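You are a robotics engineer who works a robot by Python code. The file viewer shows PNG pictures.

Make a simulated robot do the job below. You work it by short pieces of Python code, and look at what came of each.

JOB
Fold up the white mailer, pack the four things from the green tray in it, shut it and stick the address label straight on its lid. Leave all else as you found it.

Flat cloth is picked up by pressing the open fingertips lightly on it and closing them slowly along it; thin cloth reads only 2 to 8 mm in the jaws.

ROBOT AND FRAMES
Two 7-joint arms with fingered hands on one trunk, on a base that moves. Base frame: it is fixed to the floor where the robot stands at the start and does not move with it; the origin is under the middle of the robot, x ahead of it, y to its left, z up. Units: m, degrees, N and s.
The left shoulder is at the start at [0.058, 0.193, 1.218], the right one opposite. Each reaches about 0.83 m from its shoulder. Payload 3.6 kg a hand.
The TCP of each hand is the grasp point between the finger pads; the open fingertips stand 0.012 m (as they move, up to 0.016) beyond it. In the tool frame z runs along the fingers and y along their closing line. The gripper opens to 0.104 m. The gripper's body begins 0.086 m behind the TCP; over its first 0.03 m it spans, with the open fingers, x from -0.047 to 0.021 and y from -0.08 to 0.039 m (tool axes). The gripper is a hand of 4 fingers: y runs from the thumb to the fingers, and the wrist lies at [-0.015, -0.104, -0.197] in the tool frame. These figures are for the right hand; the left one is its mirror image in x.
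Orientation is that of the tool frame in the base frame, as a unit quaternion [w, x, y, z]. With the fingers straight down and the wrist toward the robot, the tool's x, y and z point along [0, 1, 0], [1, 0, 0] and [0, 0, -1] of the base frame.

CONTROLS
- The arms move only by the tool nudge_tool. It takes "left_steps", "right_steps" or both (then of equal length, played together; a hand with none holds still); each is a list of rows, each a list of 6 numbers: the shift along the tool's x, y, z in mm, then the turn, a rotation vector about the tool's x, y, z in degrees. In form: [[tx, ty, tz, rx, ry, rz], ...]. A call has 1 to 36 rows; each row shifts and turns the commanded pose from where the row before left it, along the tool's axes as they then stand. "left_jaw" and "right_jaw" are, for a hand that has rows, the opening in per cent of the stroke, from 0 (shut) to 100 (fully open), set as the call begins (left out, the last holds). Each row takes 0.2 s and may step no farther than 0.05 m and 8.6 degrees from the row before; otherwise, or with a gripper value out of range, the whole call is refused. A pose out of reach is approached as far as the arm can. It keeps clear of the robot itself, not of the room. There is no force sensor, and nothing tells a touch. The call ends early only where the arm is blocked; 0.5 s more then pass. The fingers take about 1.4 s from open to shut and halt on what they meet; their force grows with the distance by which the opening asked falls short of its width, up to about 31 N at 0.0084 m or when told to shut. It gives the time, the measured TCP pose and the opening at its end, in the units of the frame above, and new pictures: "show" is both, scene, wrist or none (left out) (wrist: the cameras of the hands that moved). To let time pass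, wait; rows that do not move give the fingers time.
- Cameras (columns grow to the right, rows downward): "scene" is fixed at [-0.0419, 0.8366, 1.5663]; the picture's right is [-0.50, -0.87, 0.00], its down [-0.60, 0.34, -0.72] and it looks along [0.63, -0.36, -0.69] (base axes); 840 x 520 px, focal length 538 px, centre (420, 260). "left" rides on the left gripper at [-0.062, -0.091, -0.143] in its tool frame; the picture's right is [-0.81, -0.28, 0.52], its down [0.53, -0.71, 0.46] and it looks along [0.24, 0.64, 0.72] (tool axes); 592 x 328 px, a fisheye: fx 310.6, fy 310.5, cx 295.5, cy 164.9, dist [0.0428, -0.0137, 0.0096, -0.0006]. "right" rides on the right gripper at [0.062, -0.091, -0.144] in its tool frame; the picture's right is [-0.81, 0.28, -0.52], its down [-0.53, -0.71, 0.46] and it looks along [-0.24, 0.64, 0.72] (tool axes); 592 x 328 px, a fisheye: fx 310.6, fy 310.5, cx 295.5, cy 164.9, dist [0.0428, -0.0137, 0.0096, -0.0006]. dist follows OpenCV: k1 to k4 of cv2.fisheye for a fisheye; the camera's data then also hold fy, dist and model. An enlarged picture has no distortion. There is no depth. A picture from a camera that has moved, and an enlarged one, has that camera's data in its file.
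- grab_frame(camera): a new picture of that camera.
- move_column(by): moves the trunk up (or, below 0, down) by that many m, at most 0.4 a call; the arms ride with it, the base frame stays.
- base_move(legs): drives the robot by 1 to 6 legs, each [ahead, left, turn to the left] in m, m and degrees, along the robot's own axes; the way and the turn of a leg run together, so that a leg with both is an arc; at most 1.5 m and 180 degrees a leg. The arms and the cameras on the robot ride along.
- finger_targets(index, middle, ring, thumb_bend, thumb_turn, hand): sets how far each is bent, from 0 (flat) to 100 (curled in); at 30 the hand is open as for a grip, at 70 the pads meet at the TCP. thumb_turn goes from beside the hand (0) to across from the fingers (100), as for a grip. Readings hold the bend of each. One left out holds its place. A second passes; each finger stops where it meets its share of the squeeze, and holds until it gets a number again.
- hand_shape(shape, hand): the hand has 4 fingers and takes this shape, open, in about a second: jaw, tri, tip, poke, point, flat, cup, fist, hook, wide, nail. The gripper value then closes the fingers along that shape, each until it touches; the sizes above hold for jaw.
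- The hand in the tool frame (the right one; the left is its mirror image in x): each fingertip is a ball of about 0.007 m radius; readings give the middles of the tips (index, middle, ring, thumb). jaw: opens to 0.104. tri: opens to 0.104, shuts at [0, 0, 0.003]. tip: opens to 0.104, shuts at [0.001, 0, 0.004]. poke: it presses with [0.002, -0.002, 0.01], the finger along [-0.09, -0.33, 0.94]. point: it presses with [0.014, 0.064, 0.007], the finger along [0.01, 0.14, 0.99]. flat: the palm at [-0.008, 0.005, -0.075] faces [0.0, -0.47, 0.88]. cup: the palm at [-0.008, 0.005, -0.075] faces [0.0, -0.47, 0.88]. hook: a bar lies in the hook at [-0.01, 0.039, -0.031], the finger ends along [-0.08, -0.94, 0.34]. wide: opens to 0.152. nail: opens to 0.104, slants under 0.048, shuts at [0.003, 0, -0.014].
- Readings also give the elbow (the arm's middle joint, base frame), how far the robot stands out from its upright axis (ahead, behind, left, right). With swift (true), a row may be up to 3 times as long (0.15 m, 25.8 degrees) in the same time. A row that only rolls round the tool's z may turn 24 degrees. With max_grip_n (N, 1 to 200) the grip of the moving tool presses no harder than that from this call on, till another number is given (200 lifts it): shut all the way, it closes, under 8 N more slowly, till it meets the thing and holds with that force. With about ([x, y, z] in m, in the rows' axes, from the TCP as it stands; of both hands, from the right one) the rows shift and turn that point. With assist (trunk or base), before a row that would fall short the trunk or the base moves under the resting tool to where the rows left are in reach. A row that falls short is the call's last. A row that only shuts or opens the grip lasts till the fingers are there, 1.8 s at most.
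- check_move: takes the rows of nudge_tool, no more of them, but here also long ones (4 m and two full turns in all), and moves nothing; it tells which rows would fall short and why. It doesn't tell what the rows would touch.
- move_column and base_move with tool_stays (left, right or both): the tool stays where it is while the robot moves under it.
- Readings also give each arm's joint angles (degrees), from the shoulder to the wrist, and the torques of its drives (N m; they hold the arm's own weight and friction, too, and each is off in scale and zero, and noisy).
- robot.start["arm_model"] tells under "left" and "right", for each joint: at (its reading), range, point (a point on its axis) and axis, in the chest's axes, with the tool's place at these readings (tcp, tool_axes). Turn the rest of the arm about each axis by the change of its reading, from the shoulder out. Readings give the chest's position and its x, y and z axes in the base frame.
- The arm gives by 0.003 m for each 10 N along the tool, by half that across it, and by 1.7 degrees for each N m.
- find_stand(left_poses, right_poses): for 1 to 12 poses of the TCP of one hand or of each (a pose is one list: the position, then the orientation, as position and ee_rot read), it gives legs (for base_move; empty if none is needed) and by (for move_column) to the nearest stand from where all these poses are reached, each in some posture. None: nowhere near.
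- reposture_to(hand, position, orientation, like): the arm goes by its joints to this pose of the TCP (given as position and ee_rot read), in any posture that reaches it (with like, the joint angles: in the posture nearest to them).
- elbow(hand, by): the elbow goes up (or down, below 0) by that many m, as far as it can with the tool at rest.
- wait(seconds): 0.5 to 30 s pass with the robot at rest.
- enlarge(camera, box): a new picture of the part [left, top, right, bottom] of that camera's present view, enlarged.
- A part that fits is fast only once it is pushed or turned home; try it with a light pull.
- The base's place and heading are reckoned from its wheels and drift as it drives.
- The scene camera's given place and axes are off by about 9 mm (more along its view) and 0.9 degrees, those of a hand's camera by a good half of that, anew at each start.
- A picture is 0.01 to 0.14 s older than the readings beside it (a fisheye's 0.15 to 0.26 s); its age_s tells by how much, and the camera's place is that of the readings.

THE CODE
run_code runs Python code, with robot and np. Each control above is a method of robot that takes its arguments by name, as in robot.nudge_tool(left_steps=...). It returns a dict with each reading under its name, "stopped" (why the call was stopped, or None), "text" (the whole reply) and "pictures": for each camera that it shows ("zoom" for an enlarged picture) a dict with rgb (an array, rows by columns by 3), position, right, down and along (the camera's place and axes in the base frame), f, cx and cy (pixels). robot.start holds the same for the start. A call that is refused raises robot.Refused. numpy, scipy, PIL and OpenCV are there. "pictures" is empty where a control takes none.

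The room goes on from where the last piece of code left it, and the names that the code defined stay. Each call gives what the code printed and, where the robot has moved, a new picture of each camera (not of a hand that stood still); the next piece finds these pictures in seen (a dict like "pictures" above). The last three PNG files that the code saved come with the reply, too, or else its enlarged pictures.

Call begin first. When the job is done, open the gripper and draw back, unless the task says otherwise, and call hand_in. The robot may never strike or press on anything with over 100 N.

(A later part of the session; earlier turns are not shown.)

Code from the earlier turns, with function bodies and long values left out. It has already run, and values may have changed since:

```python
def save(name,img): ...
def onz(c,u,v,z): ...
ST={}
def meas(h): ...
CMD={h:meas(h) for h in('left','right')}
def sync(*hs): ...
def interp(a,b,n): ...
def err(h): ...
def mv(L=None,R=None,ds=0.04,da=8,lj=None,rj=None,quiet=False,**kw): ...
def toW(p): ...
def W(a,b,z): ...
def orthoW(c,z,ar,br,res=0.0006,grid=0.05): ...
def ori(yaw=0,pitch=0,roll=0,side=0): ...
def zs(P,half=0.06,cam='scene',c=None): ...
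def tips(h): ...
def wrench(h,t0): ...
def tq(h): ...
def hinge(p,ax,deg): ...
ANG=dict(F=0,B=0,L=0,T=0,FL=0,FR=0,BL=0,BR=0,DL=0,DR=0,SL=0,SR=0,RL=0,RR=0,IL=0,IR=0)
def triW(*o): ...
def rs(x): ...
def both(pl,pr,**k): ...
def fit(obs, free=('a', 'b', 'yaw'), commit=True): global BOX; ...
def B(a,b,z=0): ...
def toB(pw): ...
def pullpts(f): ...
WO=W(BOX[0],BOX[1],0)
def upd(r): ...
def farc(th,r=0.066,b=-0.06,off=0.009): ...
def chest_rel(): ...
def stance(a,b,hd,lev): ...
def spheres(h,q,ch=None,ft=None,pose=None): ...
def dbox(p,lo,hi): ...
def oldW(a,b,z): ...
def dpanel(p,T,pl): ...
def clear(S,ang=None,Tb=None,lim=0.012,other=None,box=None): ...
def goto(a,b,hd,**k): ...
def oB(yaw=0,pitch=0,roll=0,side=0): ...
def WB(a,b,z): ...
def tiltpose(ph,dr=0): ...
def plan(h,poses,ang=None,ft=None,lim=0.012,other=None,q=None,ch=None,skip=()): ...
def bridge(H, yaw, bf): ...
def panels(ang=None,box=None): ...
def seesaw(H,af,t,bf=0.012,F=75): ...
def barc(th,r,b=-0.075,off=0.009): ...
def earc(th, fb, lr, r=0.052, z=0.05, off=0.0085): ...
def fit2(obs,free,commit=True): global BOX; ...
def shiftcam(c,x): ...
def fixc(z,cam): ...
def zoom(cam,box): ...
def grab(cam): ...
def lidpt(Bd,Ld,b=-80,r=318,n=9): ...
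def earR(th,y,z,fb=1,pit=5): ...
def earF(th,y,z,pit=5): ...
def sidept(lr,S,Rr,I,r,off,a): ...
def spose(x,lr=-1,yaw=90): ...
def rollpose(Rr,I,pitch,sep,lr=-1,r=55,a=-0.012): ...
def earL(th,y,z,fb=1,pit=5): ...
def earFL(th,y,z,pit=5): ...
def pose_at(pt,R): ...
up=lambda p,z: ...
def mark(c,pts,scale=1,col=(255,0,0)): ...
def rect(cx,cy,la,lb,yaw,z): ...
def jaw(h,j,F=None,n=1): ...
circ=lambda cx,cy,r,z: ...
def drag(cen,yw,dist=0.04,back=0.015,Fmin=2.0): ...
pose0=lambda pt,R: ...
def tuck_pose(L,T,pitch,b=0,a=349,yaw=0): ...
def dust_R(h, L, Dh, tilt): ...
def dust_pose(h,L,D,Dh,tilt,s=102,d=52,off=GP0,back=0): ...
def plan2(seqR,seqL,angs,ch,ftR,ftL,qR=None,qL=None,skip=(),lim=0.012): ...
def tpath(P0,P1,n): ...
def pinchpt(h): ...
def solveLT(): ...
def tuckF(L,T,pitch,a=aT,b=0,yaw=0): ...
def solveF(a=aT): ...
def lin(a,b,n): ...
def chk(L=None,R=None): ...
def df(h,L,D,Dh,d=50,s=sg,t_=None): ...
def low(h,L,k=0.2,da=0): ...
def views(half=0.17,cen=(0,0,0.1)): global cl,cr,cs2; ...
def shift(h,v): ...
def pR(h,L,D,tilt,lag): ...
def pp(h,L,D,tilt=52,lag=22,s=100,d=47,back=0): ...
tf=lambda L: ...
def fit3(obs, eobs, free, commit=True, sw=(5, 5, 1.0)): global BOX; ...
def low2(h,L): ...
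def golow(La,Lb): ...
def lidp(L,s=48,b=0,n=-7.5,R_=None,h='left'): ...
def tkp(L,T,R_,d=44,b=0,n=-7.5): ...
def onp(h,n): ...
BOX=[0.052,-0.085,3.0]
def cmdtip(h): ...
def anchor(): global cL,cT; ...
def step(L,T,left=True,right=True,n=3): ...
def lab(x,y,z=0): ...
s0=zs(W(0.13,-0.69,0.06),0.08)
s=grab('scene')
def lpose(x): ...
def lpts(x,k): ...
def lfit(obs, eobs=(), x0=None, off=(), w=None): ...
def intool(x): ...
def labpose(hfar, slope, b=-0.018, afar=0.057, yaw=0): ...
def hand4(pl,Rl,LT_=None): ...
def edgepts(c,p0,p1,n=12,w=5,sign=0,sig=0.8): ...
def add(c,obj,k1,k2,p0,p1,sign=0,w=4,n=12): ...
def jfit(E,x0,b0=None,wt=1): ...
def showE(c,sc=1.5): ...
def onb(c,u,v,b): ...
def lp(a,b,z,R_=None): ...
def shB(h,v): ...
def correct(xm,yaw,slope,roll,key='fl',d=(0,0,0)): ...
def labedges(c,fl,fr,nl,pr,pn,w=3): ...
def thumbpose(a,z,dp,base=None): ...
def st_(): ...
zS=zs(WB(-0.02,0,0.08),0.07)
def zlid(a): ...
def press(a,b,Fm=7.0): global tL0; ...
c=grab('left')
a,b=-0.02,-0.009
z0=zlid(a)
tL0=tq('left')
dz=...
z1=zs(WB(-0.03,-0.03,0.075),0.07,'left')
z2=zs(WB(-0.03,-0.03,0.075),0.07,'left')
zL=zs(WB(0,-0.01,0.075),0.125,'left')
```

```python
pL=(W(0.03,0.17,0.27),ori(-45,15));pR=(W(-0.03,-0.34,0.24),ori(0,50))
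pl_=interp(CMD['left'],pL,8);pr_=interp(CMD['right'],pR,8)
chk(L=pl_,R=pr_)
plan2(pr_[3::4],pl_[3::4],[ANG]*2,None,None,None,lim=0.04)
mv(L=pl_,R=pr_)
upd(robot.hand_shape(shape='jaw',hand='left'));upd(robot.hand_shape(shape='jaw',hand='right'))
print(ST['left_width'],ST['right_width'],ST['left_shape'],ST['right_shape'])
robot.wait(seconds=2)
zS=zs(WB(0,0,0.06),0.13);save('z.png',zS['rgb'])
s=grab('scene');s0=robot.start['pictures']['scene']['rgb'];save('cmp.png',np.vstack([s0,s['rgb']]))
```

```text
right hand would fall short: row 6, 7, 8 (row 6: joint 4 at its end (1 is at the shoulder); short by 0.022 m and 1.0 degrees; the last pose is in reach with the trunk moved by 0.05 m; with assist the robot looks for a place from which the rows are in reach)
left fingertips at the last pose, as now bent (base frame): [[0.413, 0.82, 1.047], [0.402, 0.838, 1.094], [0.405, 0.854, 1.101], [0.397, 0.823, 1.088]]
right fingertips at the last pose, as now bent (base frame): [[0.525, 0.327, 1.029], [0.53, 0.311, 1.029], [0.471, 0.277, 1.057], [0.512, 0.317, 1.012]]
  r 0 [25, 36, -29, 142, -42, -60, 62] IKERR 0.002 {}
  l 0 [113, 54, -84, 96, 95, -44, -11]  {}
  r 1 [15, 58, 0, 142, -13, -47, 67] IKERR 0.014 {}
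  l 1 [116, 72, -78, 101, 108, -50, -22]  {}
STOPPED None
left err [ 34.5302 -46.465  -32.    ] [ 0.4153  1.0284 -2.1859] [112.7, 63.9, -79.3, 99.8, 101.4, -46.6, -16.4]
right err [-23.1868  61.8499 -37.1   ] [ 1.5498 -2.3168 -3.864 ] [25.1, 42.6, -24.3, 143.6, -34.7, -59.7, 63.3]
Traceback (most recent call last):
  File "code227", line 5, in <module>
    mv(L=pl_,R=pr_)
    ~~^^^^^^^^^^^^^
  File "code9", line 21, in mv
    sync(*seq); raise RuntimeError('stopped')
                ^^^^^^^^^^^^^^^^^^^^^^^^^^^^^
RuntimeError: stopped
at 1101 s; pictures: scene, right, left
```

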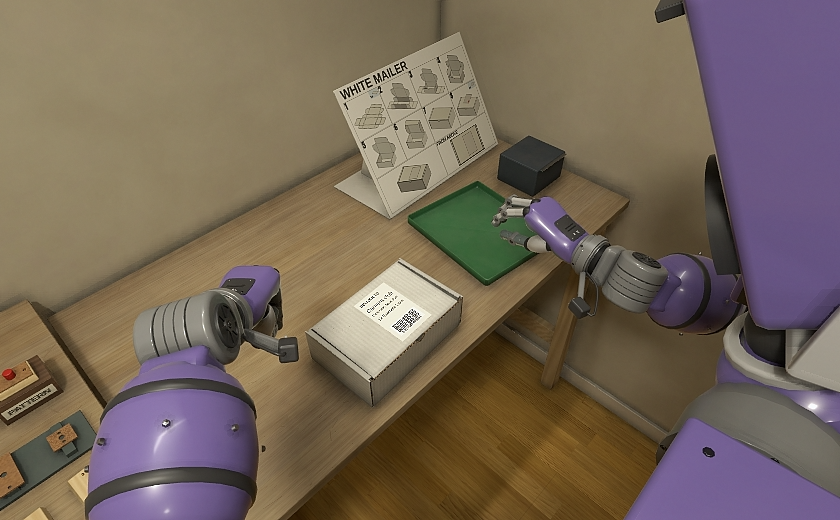

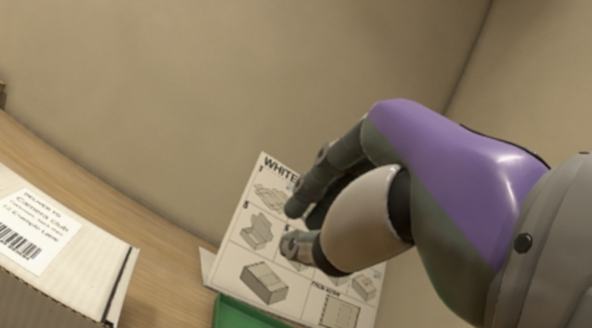

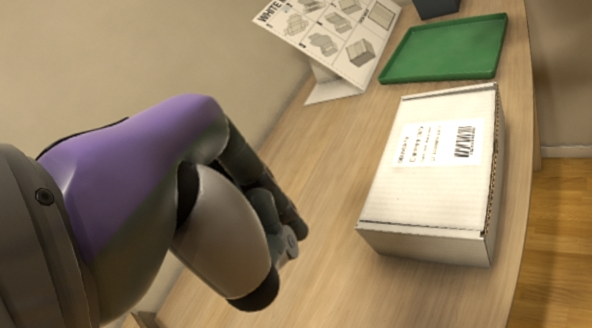

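```python
mv(R=shift('right',[0.02,0,0]),quiet=True)
upd(robot.hand_shape(shape='jaw',hand='left'));upd(robot.hand_shape(shape='jaw',hand='right'))
print(ST['left_width'],ST['right_width'],ST['left_shape'],ST['right_shape'],toW(meas('left')[0]),toW(meas('right')[0]))
robot.wait(seconds=3)
zS=zs(WB(0,0,0.06),0.13);save('z.png',zS['rgb'])
s=grab('scene');s0=robot.start['pictures']['scene']['rgb'];save('cmp.png',np.vstack([s0,s['rgb']]))
zL=zs(WB(0,0,0.05),0.14,'left');save('zl.png',zL['rgb'])
```

```text
0.1028 0.0973 jaw jaw [0.05   0.1151 0.2385] [-0.0122 -0.2745  0.2033]
at 1107 s; pictures: scene, right, left, z.png, cmp.png, zl.png
```

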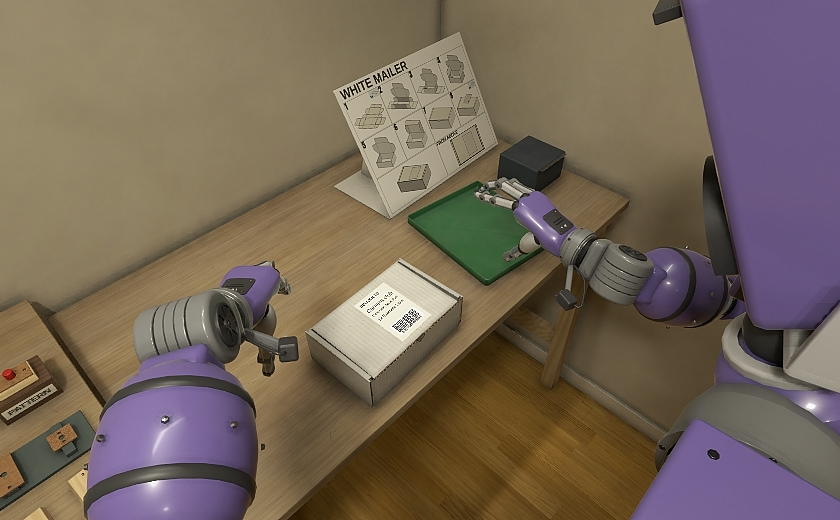

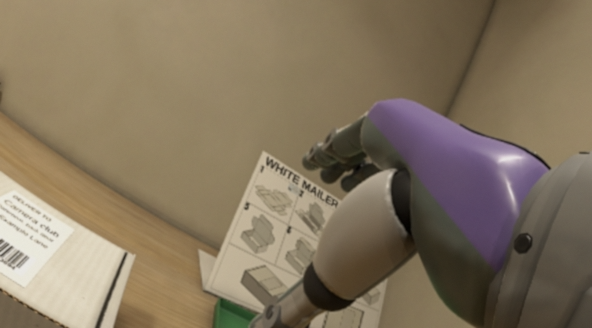

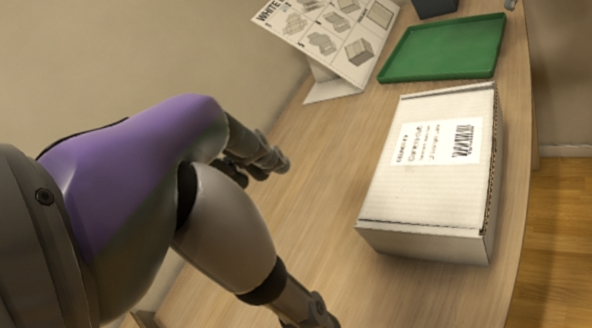

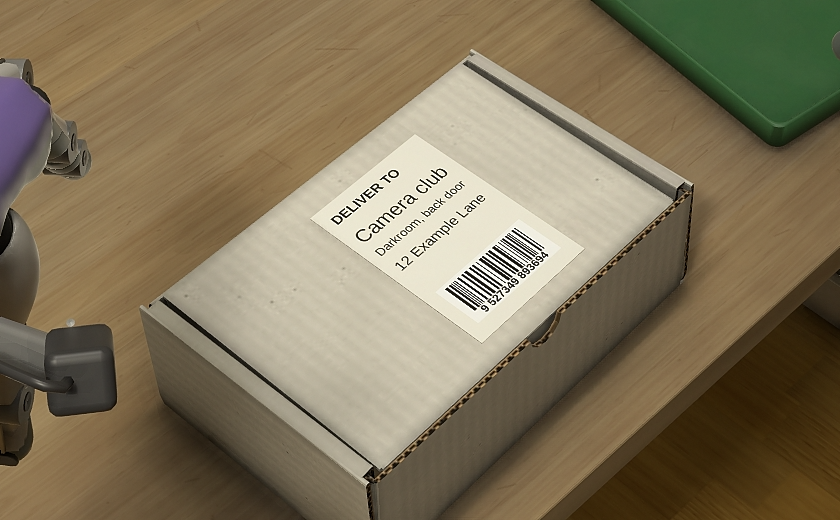

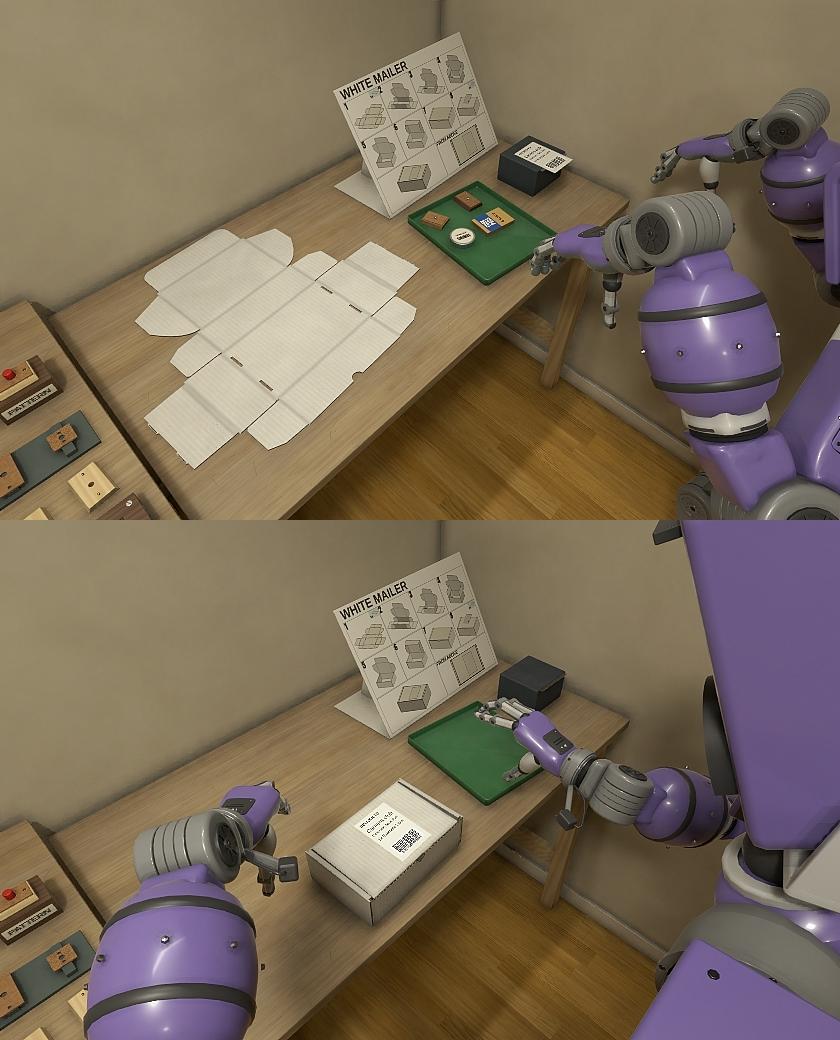

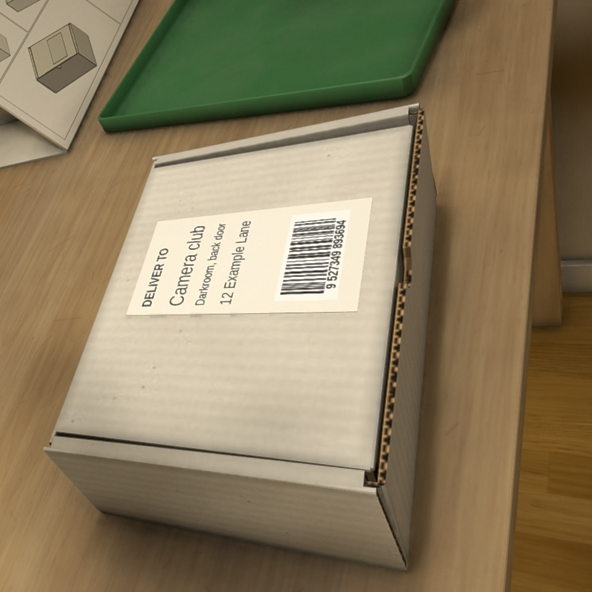

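```python
upd(robot.move_column(by=0.05));sync()
robot.wait(seconds=5)
print(toW(meas('left')[0]),toW(meas('right')[0]),tips('right')[:,2].min(),tips('left')[:,2].min())
zS=zs(WB(0,0,0.06),0.13);save('z.png',zS['rgb'])
def dirn(p0,p1,sign=0):
    P=edgepts(zS,p0,p1,16,4,sign);Q=np.array([toW(onz(zS,u,v,WO[2]+0.0755))[:2] for u,v in P]);d=np.linalg.svd(Q-Q.mean(0))[2][0]
    return (np.degrees(np.arctan2(d[1],d[0]))+45)%90-45
print('lid back',dirn((175,287),(455,70)),'label top',dirn((314,214),(410,139)),'lid left',dirn((175,305),(365,462),-1),'label left',dirn((315,222),(476,339)))
```

```text
[0.0492 0.1135 0.2895] [-0.0132 -0.274   0.2517] 0.20375520648482426 0.27297481966032544
lid back 1.2384584140070274 label top 1.66439149410094 lid left 0.45699967949380493 label left 0.592155167207352
at 1113 s; pictures: scene, right, left, z.png
```

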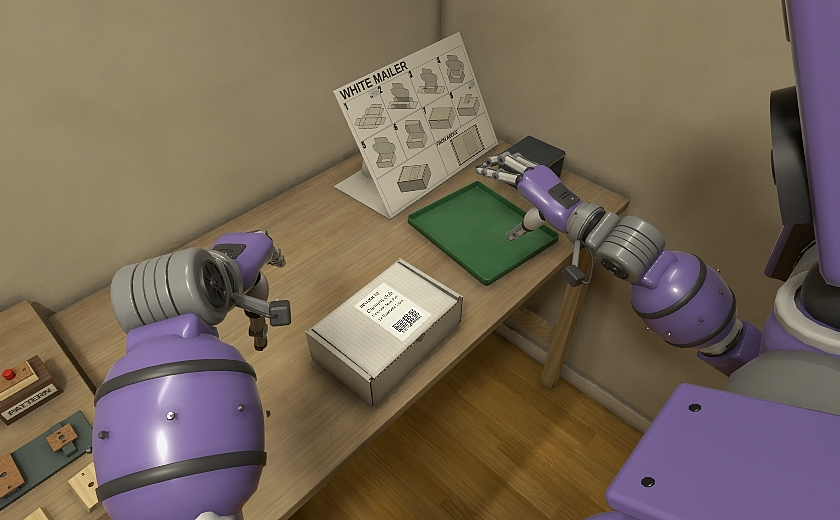

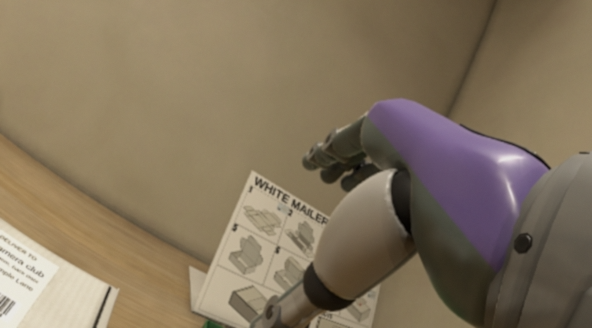

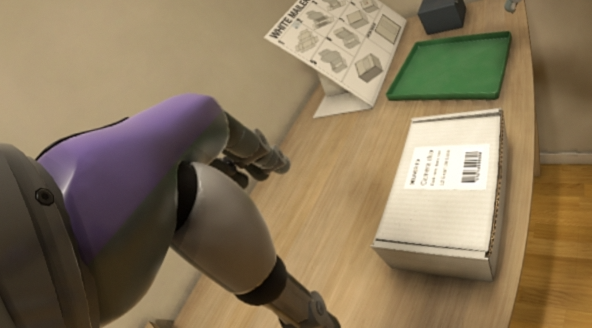

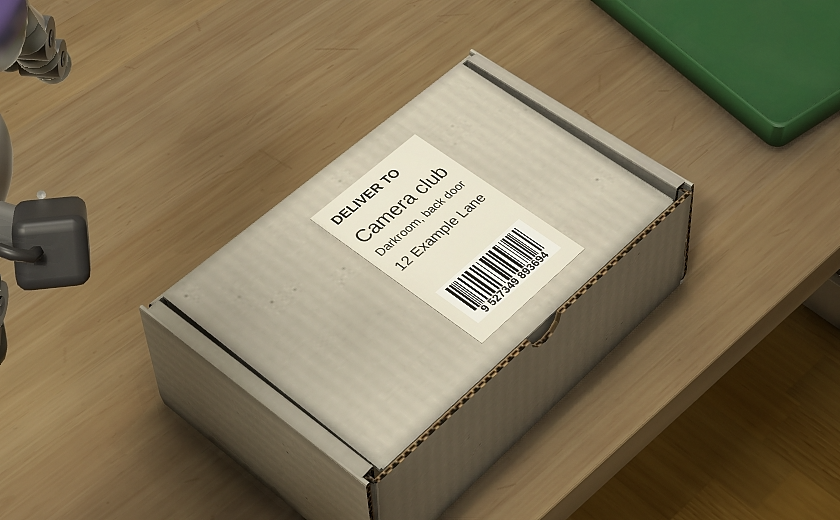

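Request:
hand_in()

```text
Handed in.
```

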